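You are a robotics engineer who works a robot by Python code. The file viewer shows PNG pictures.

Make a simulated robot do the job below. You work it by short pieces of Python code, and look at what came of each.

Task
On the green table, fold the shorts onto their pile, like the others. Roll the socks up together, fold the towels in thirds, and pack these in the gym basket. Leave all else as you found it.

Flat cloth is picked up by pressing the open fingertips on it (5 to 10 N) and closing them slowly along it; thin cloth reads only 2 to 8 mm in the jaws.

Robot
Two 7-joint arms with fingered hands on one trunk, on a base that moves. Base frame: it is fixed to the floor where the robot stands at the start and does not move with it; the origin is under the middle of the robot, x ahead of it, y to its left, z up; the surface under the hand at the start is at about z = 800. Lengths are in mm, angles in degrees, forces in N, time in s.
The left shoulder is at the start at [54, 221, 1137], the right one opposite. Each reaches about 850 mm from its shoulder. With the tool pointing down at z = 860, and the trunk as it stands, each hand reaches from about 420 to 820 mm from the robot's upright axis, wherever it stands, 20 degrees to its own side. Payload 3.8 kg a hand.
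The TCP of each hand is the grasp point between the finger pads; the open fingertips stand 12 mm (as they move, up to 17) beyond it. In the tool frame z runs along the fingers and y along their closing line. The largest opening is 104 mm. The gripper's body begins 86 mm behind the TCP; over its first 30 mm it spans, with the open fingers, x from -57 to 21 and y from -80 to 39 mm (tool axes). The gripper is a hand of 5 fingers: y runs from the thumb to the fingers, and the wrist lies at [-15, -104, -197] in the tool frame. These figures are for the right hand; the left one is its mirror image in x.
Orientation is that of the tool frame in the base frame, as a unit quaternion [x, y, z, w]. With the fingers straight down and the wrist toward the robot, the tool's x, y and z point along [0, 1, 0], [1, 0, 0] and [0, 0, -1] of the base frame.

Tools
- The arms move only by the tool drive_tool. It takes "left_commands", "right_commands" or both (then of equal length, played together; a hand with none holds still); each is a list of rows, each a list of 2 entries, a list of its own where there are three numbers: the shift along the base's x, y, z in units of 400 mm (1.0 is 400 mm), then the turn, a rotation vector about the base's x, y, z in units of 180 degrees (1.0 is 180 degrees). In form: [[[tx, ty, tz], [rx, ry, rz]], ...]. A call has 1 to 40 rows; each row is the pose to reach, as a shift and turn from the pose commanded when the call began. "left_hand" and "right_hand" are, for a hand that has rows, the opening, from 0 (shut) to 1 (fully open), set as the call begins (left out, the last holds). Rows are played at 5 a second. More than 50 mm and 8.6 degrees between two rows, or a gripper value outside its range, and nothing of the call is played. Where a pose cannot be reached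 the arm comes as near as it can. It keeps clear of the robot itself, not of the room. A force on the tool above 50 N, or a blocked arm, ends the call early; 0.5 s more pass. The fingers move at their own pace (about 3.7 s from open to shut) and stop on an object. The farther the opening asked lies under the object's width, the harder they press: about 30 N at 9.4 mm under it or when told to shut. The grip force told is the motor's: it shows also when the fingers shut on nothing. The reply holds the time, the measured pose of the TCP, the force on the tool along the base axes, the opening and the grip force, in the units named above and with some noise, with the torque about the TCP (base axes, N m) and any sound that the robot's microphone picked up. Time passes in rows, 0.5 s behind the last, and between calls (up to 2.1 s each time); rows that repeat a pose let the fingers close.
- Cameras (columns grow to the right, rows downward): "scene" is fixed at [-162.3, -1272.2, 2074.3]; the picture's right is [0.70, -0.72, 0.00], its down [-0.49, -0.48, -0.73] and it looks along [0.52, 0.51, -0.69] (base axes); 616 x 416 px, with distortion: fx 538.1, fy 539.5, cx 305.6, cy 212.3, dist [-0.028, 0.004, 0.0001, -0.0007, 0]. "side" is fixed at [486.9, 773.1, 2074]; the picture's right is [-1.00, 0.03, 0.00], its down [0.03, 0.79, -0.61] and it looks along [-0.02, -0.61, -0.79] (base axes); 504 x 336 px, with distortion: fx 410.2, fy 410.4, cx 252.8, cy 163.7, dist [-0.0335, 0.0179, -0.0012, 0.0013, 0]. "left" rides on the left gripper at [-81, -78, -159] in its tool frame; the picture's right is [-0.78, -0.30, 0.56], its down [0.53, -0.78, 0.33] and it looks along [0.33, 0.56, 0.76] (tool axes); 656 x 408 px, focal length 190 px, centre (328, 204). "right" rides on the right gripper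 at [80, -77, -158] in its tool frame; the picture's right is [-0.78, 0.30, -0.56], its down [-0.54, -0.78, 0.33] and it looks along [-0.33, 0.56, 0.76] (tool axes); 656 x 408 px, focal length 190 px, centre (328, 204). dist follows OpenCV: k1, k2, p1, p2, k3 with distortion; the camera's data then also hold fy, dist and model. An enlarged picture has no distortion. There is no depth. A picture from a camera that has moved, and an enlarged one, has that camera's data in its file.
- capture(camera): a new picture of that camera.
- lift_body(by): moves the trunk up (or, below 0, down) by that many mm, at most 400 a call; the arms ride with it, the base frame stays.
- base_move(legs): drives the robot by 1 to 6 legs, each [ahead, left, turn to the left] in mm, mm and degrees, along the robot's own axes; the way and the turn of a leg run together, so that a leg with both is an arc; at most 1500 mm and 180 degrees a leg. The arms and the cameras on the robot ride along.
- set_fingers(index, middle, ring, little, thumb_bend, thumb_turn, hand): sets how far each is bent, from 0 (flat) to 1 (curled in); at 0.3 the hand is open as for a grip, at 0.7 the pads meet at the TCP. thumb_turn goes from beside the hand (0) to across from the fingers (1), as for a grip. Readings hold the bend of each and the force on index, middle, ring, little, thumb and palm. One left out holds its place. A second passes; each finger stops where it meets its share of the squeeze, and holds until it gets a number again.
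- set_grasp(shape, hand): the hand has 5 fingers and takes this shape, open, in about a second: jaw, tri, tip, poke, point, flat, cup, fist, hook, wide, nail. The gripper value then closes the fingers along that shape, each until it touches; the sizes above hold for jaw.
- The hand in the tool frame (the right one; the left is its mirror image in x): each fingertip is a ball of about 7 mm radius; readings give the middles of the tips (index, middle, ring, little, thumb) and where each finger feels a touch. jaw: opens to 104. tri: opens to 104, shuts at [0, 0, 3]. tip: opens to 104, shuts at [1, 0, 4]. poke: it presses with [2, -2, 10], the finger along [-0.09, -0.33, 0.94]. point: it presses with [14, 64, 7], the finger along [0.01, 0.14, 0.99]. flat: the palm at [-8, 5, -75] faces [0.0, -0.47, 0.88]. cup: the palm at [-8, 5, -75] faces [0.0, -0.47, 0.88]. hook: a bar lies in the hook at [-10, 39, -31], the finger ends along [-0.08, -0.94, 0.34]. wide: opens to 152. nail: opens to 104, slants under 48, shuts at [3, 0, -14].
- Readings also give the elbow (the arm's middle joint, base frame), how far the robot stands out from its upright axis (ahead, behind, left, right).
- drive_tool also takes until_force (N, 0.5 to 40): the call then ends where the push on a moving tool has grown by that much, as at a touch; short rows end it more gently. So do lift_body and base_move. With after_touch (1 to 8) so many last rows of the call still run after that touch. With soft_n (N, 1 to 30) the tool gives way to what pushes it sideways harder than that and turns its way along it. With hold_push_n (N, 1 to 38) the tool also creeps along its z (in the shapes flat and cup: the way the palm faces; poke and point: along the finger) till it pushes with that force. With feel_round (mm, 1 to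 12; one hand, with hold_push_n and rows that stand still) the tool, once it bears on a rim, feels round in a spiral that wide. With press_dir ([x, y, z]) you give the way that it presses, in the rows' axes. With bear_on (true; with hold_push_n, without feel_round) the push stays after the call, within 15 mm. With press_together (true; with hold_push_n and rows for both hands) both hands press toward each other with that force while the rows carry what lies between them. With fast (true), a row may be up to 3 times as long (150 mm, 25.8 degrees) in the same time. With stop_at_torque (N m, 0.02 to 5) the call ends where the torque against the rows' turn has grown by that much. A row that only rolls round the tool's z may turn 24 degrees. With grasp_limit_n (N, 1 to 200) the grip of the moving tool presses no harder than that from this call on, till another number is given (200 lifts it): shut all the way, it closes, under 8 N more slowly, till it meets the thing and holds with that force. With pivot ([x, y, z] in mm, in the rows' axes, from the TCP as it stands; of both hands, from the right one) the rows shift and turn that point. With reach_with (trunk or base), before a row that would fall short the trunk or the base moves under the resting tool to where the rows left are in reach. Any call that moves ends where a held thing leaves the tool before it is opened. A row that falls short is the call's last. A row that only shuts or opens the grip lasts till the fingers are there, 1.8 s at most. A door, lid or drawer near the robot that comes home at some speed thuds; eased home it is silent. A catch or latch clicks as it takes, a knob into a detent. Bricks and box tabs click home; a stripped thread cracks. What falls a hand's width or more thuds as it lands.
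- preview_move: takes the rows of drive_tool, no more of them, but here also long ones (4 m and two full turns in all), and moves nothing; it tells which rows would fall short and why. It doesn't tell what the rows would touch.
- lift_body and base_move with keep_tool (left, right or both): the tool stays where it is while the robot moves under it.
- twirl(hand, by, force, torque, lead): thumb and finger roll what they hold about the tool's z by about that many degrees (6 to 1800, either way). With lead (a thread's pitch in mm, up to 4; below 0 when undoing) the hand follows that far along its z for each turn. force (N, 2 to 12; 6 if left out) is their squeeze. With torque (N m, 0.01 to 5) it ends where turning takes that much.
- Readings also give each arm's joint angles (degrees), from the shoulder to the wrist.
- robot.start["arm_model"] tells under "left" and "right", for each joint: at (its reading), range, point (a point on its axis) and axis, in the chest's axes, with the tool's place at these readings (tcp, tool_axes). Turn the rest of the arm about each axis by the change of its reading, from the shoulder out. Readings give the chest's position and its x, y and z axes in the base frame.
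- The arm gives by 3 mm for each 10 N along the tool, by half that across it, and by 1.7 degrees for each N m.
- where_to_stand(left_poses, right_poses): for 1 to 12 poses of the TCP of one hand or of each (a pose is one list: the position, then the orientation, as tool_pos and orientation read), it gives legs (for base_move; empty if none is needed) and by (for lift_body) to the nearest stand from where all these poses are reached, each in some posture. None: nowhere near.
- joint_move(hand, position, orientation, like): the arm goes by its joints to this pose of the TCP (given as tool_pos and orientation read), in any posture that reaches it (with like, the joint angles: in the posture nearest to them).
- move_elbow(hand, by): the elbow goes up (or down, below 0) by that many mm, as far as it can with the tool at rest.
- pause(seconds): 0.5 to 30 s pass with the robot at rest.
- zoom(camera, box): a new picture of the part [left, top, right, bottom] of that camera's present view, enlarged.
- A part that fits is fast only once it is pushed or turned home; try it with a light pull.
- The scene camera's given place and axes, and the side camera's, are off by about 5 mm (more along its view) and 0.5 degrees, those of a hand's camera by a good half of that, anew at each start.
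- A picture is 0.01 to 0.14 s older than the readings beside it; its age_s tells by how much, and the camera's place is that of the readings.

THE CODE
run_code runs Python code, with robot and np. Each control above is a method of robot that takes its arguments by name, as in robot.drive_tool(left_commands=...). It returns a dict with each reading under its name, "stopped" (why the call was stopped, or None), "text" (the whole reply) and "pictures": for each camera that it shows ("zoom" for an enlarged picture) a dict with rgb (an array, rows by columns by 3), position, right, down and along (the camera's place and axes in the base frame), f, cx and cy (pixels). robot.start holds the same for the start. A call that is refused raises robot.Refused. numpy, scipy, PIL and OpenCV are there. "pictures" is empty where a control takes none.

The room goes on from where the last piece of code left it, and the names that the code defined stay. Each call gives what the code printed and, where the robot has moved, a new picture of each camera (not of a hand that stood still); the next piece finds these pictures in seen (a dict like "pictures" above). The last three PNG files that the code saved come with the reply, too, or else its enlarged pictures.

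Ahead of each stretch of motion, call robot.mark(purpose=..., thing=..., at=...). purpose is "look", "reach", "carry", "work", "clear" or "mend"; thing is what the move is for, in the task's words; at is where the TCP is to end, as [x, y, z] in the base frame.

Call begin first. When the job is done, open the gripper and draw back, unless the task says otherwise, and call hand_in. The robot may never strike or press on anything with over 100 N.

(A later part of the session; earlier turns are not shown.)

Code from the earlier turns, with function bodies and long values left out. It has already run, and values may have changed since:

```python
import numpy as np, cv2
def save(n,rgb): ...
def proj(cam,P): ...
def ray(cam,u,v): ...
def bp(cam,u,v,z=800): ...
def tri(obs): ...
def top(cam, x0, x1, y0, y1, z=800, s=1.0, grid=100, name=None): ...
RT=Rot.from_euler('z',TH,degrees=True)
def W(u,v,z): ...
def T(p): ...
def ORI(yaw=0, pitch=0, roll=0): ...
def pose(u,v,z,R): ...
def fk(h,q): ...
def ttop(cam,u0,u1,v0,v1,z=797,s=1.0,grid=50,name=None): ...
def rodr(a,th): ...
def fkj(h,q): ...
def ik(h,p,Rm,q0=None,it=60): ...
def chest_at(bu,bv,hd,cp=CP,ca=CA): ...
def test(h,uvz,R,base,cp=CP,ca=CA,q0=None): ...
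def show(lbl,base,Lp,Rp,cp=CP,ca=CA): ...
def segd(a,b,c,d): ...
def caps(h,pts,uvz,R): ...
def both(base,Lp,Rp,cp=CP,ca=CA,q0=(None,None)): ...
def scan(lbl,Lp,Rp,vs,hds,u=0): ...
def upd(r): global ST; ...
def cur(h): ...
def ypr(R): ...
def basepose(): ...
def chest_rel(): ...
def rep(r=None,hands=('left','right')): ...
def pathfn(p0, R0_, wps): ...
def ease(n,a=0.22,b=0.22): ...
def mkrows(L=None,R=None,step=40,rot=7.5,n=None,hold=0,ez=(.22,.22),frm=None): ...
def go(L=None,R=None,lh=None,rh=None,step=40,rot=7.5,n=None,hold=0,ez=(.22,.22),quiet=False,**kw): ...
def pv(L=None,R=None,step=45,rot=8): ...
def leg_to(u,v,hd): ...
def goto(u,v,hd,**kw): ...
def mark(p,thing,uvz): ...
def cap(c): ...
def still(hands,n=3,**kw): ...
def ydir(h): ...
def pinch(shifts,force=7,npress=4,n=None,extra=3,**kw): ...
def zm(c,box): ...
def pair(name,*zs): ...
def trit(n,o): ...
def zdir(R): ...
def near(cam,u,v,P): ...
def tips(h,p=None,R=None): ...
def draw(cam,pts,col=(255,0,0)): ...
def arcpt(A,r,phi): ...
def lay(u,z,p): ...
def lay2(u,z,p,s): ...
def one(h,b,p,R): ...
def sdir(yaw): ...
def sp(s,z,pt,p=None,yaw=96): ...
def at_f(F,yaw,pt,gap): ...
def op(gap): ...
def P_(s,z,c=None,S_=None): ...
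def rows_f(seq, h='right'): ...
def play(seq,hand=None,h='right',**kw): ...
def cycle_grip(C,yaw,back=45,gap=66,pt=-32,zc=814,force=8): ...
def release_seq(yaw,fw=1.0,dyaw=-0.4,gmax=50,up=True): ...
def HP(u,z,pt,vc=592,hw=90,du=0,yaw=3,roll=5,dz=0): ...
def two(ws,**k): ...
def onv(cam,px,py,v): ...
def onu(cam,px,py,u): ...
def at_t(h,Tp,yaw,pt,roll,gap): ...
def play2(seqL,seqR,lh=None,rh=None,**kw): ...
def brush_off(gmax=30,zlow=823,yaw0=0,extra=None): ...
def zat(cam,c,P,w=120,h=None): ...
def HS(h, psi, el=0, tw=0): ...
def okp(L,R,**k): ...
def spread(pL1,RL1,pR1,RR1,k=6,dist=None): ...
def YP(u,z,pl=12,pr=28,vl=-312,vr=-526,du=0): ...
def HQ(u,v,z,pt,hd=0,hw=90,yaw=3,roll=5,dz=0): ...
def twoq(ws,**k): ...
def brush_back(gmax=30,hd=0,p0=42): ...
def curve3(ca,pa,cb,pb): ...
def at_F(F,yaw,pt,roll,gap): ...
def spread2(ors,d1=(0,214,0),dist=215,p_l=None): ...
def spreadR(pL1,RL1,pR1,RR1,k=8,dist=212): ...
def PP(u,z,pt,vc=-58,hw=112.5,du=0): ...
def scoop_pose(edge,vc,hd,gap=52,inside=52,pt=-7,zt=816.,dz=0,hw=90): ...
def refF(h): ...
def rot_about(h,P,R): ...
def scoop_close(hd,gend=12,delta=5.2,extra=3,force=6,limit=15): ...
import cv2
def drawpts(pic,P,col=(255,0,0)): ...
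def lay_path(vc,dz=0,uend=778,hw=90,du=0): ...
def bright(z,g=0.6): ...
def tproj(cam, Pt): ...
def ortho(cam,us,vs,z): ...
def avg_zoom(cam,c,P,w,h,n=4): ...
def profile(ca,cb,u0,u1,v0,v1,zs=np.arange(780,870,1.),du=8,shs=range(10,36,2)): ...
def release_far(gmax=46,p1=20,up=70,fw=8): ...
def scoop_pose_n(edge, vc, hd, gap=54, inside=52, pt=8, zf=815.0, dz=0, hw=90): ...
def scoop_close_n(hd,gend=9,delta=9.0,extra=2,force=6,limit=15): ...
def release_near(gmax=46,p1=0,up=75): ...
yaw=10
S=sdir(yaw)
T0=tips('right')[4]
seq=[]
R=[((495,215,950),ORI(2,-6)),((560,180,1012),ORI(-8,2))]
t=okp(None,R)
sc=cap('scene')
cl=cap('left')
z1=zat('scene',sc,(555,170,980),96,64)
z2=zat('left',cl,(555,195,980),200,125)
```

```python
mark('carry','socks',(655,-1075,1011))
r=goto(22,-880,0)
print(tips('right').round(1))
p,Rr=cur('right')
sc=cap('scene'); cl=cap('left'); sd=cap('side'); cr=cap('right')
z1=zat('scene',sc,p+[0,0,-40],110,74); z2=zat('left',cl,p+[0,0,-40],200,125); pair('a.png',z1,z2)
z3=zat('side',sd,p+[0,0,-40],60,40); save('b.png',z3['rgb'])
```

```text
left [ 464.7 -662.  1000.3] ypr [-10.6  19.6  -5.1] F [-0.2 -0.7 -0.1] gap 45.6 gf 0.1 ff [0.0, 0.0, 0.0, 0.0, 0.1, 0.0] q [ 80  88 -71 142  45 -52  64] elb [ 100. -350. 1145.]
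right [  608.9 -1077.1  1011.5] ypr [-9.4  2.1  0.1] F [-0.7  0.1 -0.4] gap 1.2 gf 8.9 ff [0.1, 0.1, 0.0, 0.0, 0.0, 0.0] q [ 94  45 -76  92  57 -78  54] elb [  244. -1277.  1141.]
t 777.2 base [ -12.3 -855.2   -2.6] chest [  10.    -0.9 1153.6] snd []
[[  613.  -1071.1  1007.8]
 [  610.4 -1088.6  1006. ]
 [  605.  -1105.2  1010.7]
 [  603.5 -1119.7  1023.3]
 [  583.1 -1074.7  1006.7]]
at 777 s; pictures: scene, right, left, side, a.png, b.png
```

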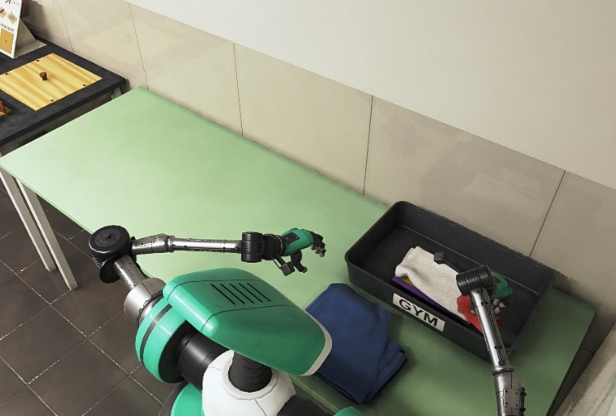

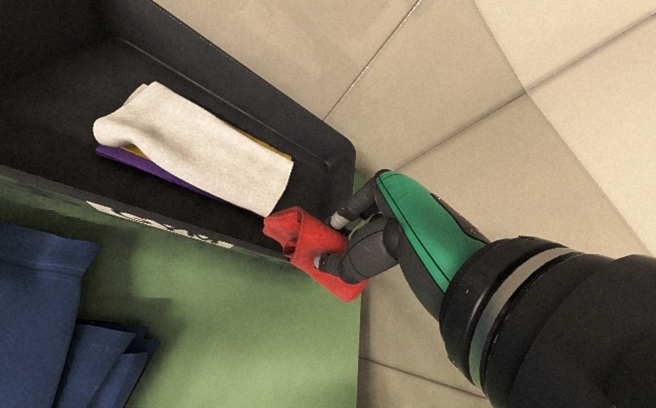

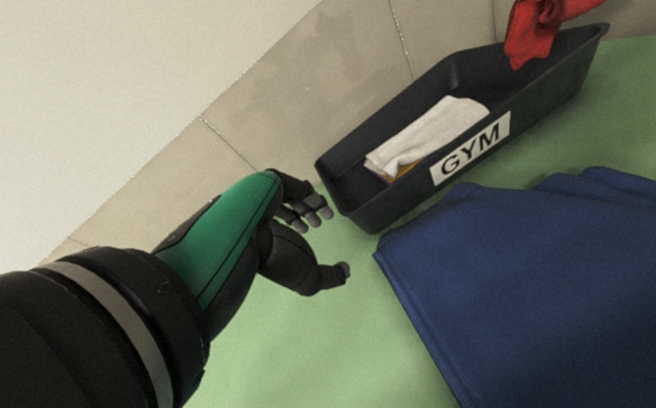

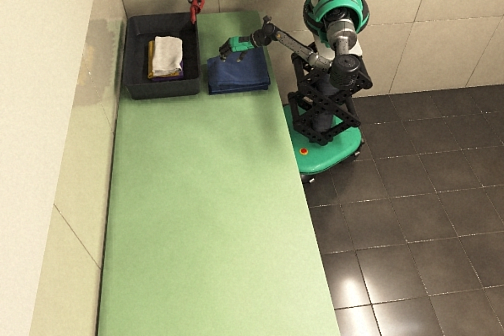

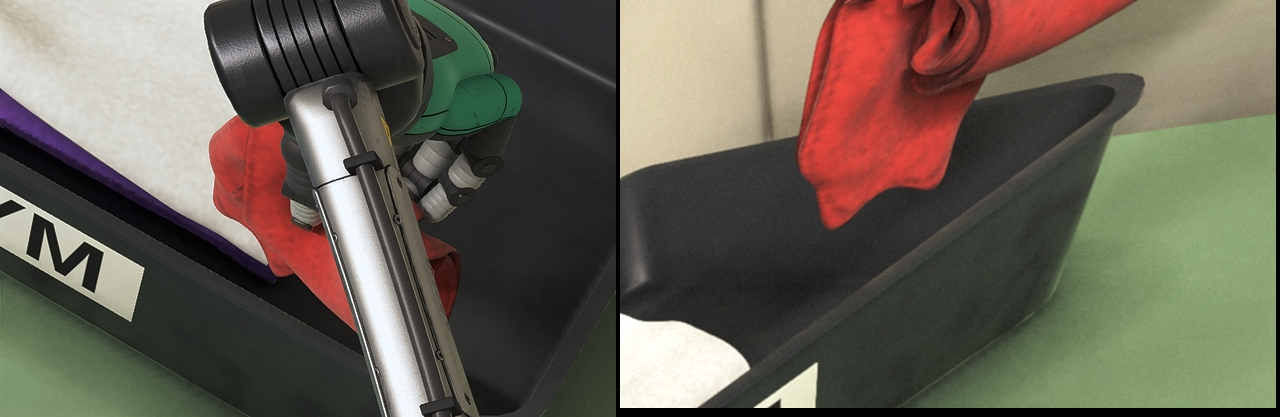

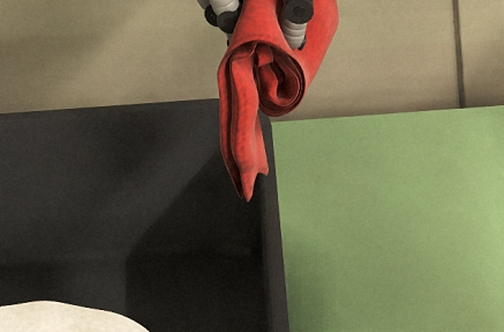

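```python
A=trit('tail L',[(z3,247,200),(z2,222,228)])
B=trit('tail R',[(z3,266,172),(z2,325,187)])
C_=trit('core L',[(z3,280,115),(z2,315,85)])
z4=zat('right',cr,p+[0,0,-30],130,82)
print(p)
for nm,P in (('tailL',A),('tailR',B),('core',C_)): print(nm,np.round((RT.inv()*Rr).inv().apply(P-p)),np.round(proj(z4,W(*P))),np.round(proj(z1,W(*P))))
a=ttop(cr,600,950,-1220,-980,z=807,s=1.6); b=ttop(cr,600,950,-1220,-980,z=898,s=1.6)
pair('b.png',bright(a,.6),bright(b,.6)); save('a.png',z4['rgb'])
```

```text
tail L [  620.2 -1042.7   924.5] [array([0.3, 5.1]), array([ 3. , -6.9])]
tail R [  608.3 -1082.7   916.3] [array([0. , 5.2]), array([ 4. , -7.6])]
core L [  595.4 -1055.7   971.8] [array([-0.3,  2.4]), array([ 2.3, -4.1])]
[  608.9 -1077.1  1011.5]
tailL [36.  2. 87.] [116. 167.] [234. 217.]
tailR [-6. -3. 95.] [231. 261.] [297. 289.]
core [ 19. -18.  39.] [210. 243.] [255. 205.]
at 777 s; pictures: b.png, a.png
```

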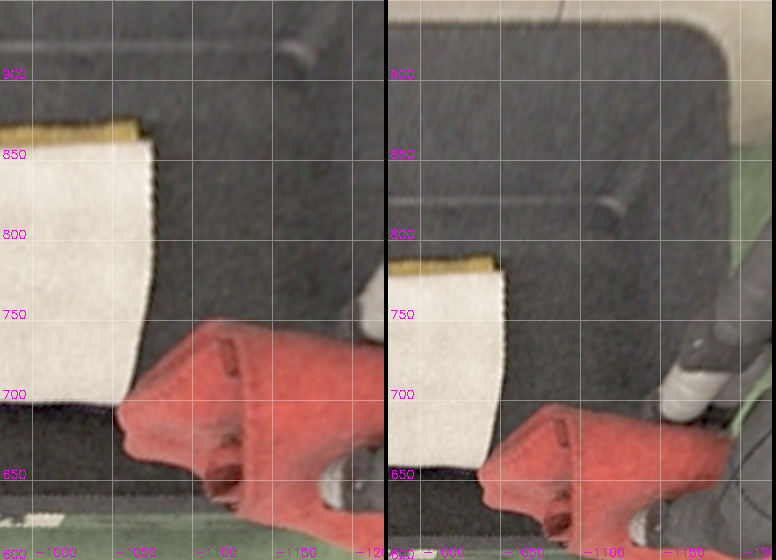

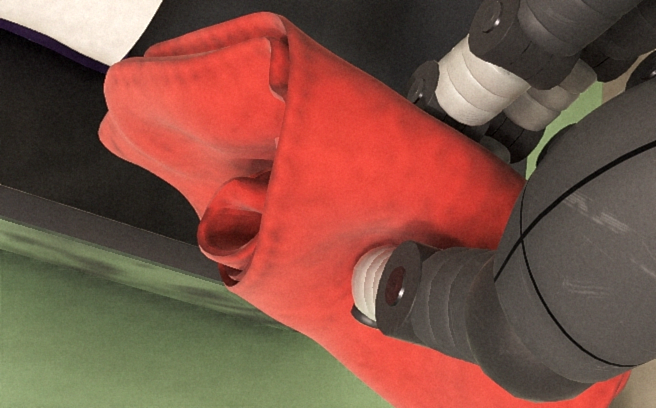

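```python
R=[((655,-1095,975),ORI(-17,5)),((672,-1104,925),ORI(-22,8)),((686,-1105,900),ORI(-24,10)),((718,-1105,888),ORI(-25,13)),((748,-1105,871),ORI(-25,17)),((767,-1105,853),ORI(-25,21)),((772,-1105,841),ORI(-25,23))]
b=basepose()
for w in R:
    q,e,mg,pts=test('right',*w,b); print(np.round(q).astype(int),round(e,1),round(mg),np.round(pts[3]))
t=okp(None,R); print(t)
if 'every row' in t:
    mark('carry','socks',R[-1][0])
    r=go(None,R,step=13,ez=(.15,.25))
    print(tips('right').round(1))
    sc=cap('scene'); cl=cap('left'); sd=cap('side'); cr=cap('right')
    P=(760,-1110,830)
    z1=zat('scene',sc,P,110,74); z2=zat('right',cr,P,220,137); pair('a.png',bright(z1,.8),bright(z2,.8))
    z3=avg_zoom('side',sd,P,45,30); save('b.png',bright(z3,.8))
```

```text
[ 86  39 -67  83  44 -79  55] 0.0 36 [  265. -1250.  1093.]
[ 77  35 -63  80  32 -76  59] 0.0 39 [  266. -1236.  1057.]
[ 74  32 -61  75  26 -73  61] 0.0 42 [  268. -1222.  1040.]
[ 74  26 -60  65  20 -68  60] 0.0 47 [  281. -1194.  1034.]
[ 74  20 -59  55  13 -60  61] 0.0 43 [  290. -1167.  1030.]
[ 73  16 -60  46   7 -53  65] 0.0 39 [  295. -1145.  1026.]
[ 72  14 -60  43   3 -50  68] 0.0 37 [  295. -1137.  1022.]
every row is in reach
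right [  771.9 -1106.1   842.8] ypr [-25.1  23.3  -0. ] F [-0.9 -0.1  3.4] gap 1.2 gf 9.1 ff [0.0, 0.0, 0.0, 0.1, 0.1, 0.0] q [ 81  14 -86  38  18 -46  80] elb [  301. -1135.  1063.]
t 782.8 base [ -12.3 -855.1   -2.6] chest [   9.5   -1.6 1153.3] snd []
[[  778.  -1102.3   840.6]
 [  771.8 -1118.3   838.9]
 [  760.8 -1132.2   842.3]
 [  751.2 -1143.7   854.4]
 [  751.1 -1099.5   830.2]]
at 783 s; pictures: scene, right, side, a.png, b.png
```

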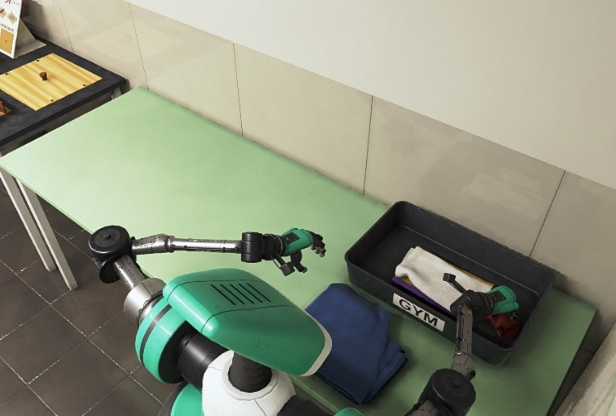

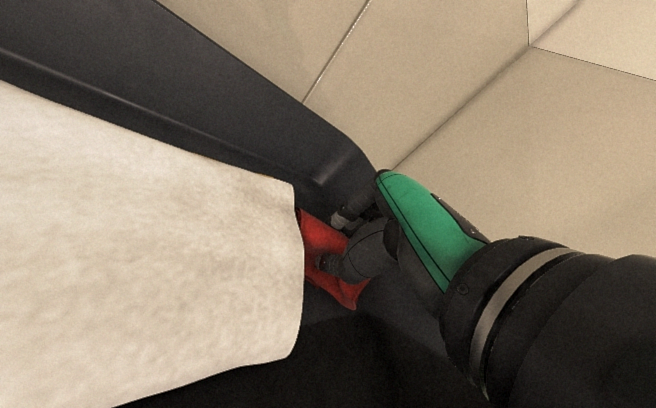

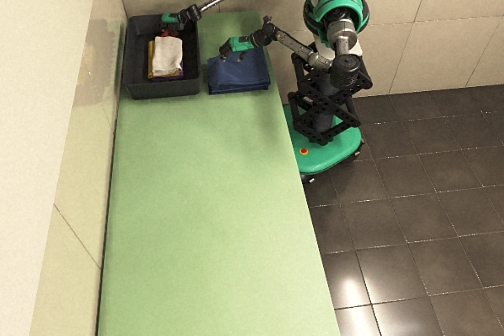

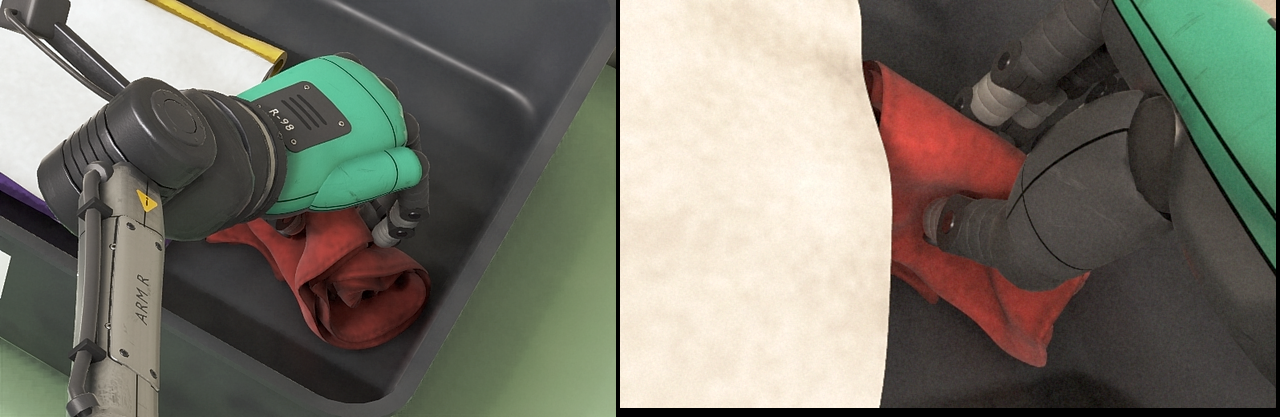

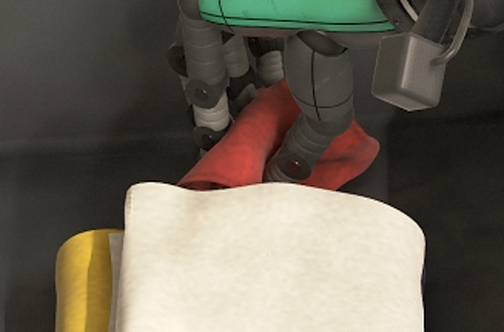

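```python
yaw=-25; S=sdir(yaw); p,Rr=cur('right'); F0=p+(RT.inv()*Rr).apply([0,8,4]); seq=[]
steps=[(0,1,22),(1,3,19),(3,5,15),(6,6,12),(9,7,9),(12,8,6),(14,10,4),(15,16,2),(14,28,0),(13,46,0),(14,68,0),(18,88,1),(22,98,2)]
for i,(s,dz,pt) in enumerate(steps):
    g=min(52,2+5.6*(i+0.5)); seq.append(at_f(F0+S*s+[0,0,dz],yaw+i*0.5,pt,g))
t=robot.preview_move(right_commands=rows_f(seq))['text']; print(t[:22],[np.round(s[0]) for s in seq[::4]])
if 'every row' in t:
    mark('clear','socks',seq[-1][0])
    r=play(seq,hand=op(52))
    sc=cap('scene'); sd=cap('side'); cr=cap('right')
    P=(755,-1110,830)
    z1=zat('scene',sc,P,100,67); z2=avg_zoom('right',cr,P,130,82); pair('a.png',bright(z1,.8),bright(z2,.8))
    z3=avg_zoom('side',sd,P,45,30); save('b.png',bright(z3,.8))
```

```text
every row is in reach
 [array([  771., -1106.,   843.]), array([  753., -1098.,   850.]), array([  738., -1093.,   874.]), array([  729., -1090.,   943.])]
right [  728.9 -1089.5   941. ] ypr [-19.    1.9  -0. ] F [-0.5 -0.3 -0.1] gap 51.6 gf 0.0 ff [0.0, 0.0, 0.0, 0.0, 0.0, 0.0] q [ 91  20 -76  47  50 -65  47] elb [  306. -1167.  1120.]
t 785.8 base [ -12.3 -855.1   -2.6] chest [   9.9   -1.9 1153.9] snd []
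at 786 s; pictures: scene, right, side, a.png, b.png
```

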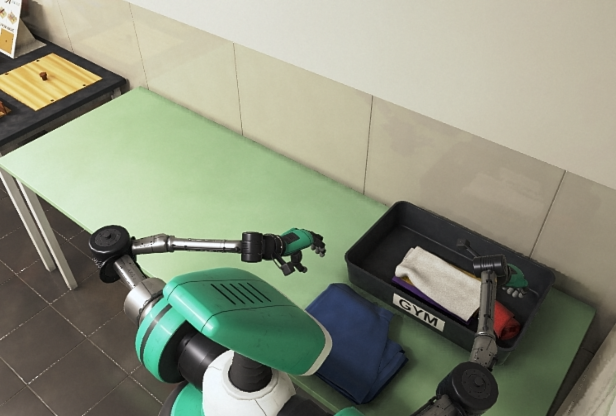

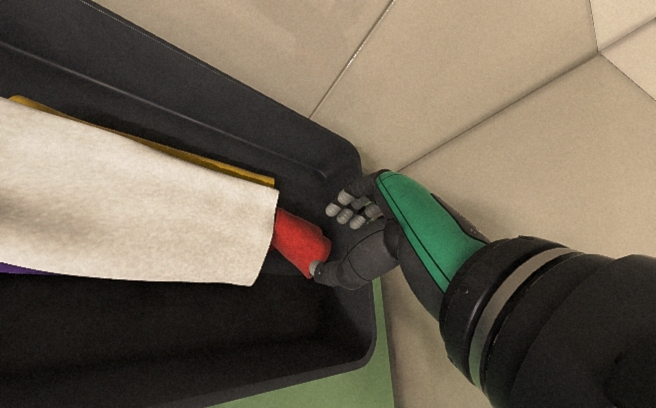

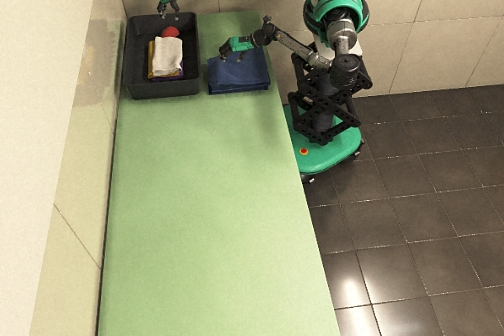

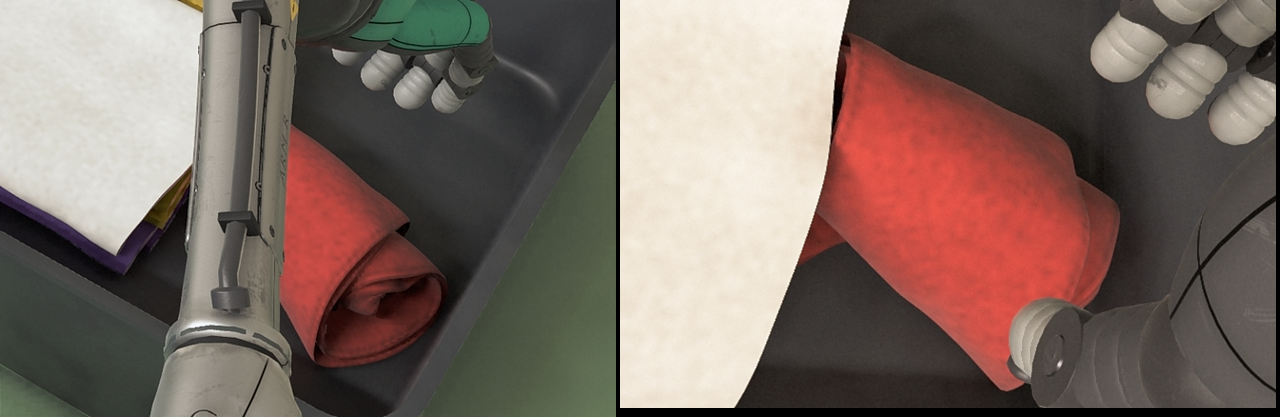

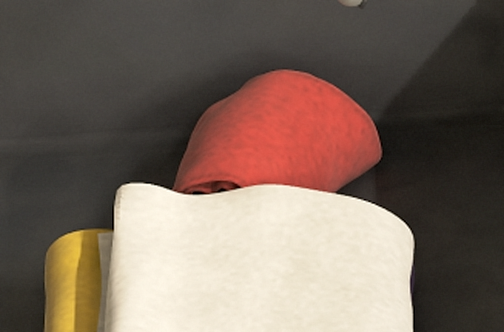

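```python
R=[((690,-1075,985),ORI(-14,6)),((600,-1030,1020),ORI(-5,14)),((520,-990,1030),ORI(2,20))]
L=[((470,-640,1030),ORI(-10,20,-5))]
b=basepose(); q,e,mg,pts=test('right',*R[-1],b); print(np.round(q),np.round(pts[3]))
t=okp(L,R); print(t)
if 'every row' in t:
    mark('clear','socks',R[-1][0])
    r=go(L,R,lh=1.0,rh=1.0,step=30)
    sc=cap('scene'); sd=cap('side'); cr=cap('right'); cl=cap('left')
    z1=avg_zoom('scene',sc,(770,-960,830),170,115); z2=avg_zoom('side',sd,(700,-930,830),120,80)
    pair('a.png',bright(z1,.85),bright(z2,.85))
    z3=avg_zoom('scene',sc,(430,-820,850),150,100); z4=avg_zoom('side',sd,(430,-820,850),90,60)
    pair('b.png',bright(z3,.7),bright(z4,.7))
```

```text
[ 84.  52. -67. 127.  37. -81.  66.] [  220. -1299.  1096.]
every row is in reach
left [ 470.1 -639.5 1030.4] ypr [-10.1  19.9  -5. ] F [-0.2 -1.  -0.2] gap 95.2 gf 0.0 ff [0.1, 0.0, 0.0, 0.1, 0.1, 0.0] q [ 82  92 -68 140  54 -51  57] elb [  83. -347. 1154.]
right [ 519. -990. 1030.] ypr [ 2.  19.8 -0.1] F [-0.2 -0.6 -0.3] gap 96.4 gf 0.0 ff [0.0, 0.1, 0.1, 0.0, 0.0, 0.0] q [ 88  52 -74 126  37 -78  69] elb [  214. -1304.  1123.]
t 788.7 base [ -12.3 -855.1   -2.6] chest [   9.7   -2.  1154.3] snd []
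at 790 s; pictures: scene, right, left, side, a.png, b.png
```

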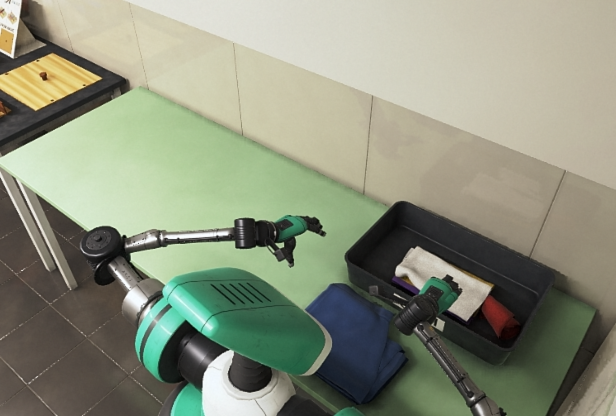

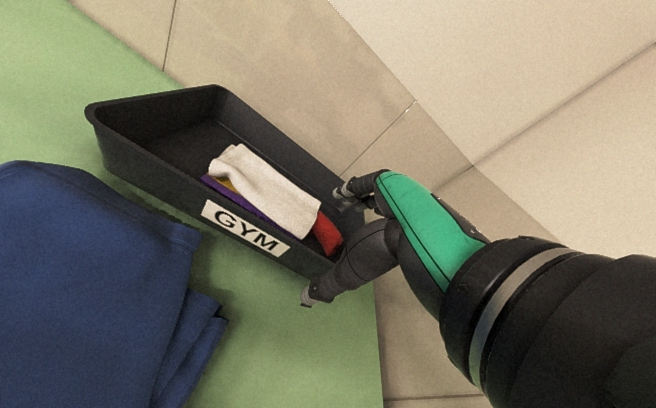

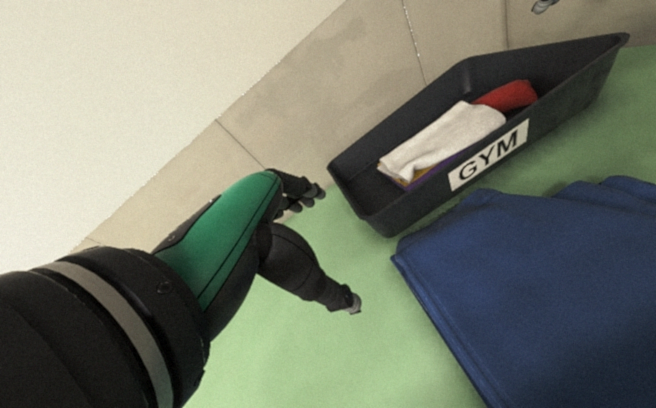

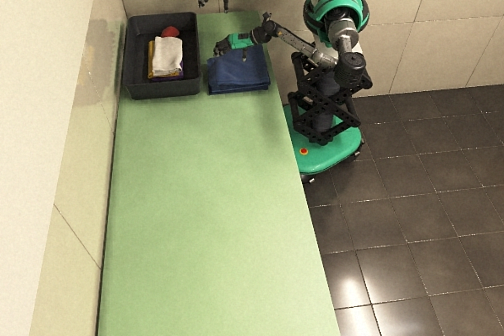

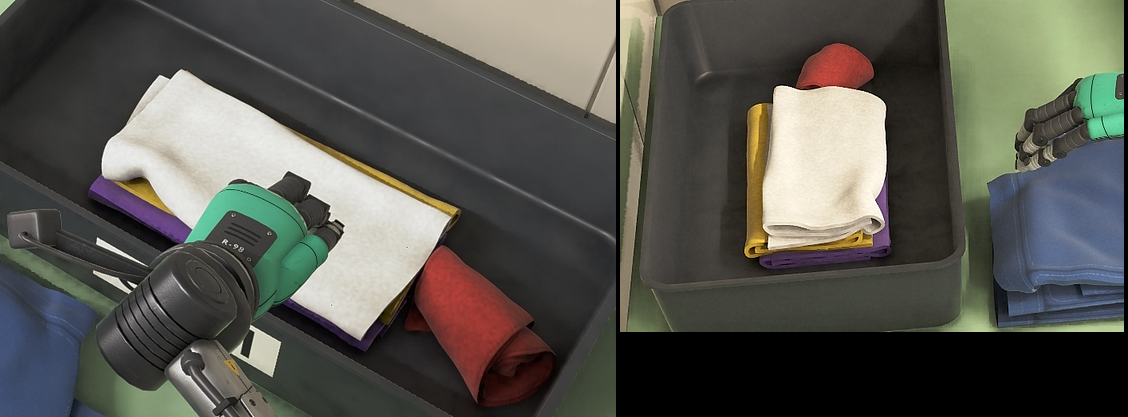

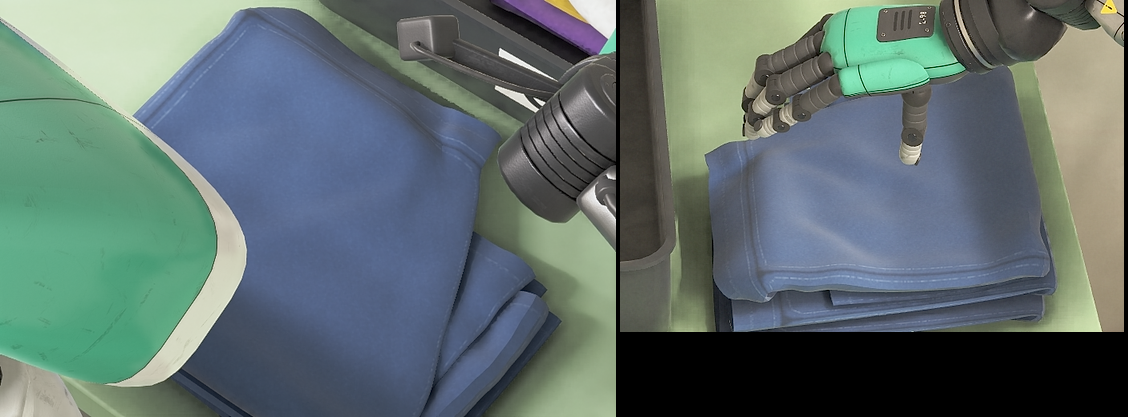

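```python
s0=robot.start['pictures']['scene']['rgb']; d0=robot.start['pictures']['side']['rgb']
pair('a.png',s0,sc['rgb']); pair('b.png',d0,sd['rgb'])
def crop(im,b,k=4): 
    im=np.asarray(im)[b[1]:b[3],b[0]:b[2]]; return cv2.resize(im,None,fx=k,fy=k,interpolation=cv2.INTER_CUBIC)
pair('c.png',crop(s0,(0,0,140,140)),crop(sc['rgb'],(0,0,140,140)))
```

```text
at 790 s; pictures: a.png, b.png, c.png
```

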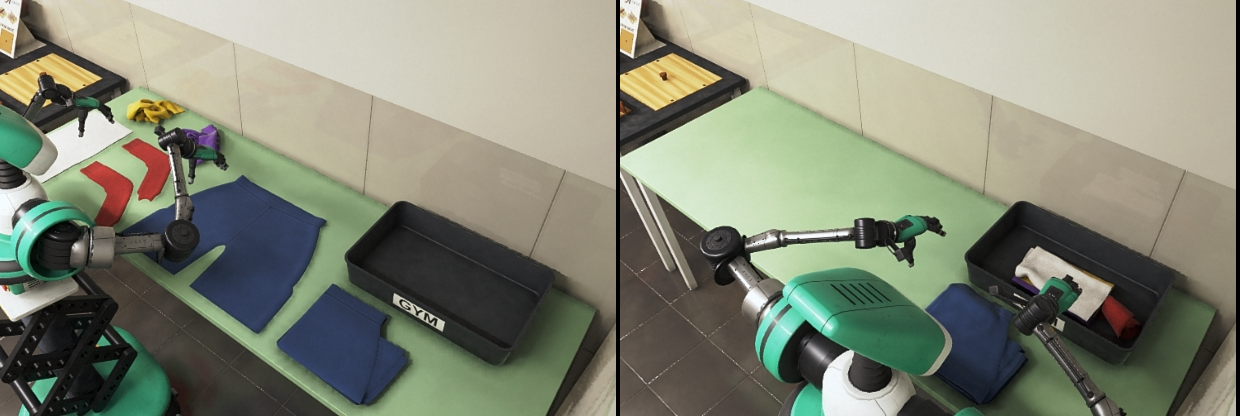

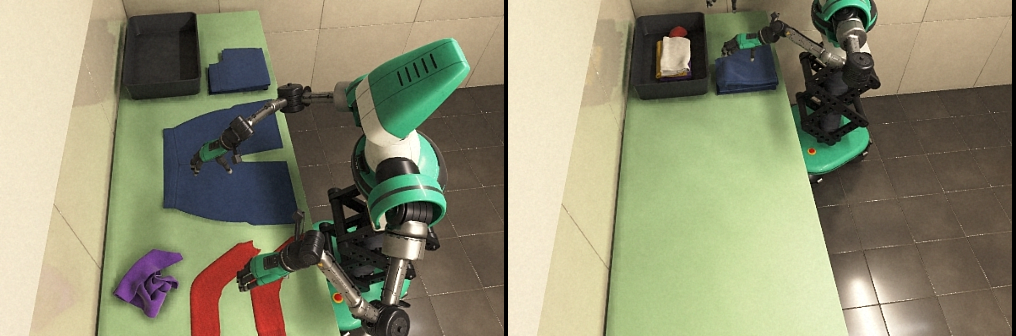

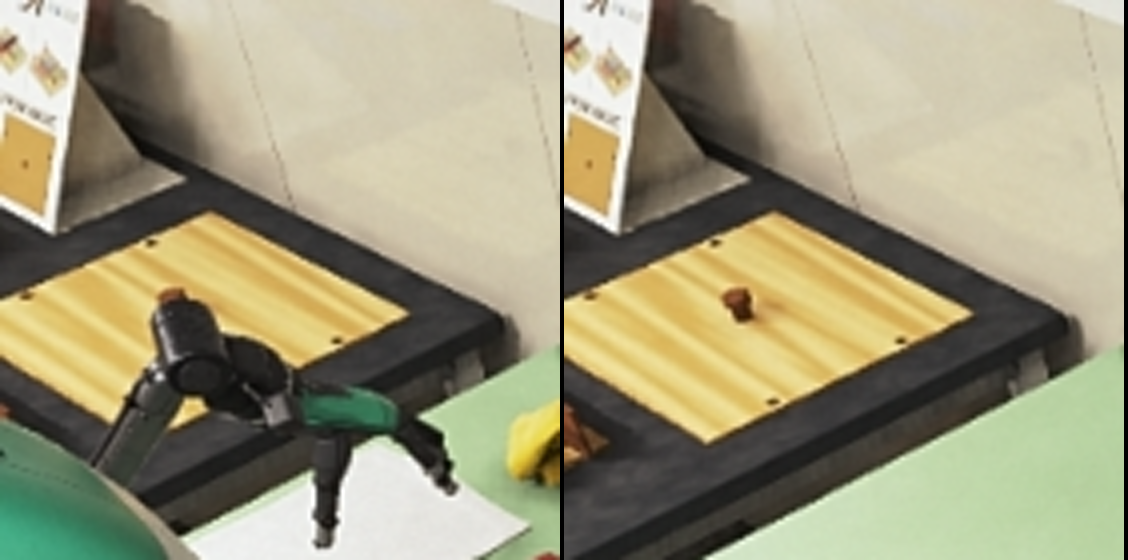

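Request:
hand_in()

```text
Handed in.
```

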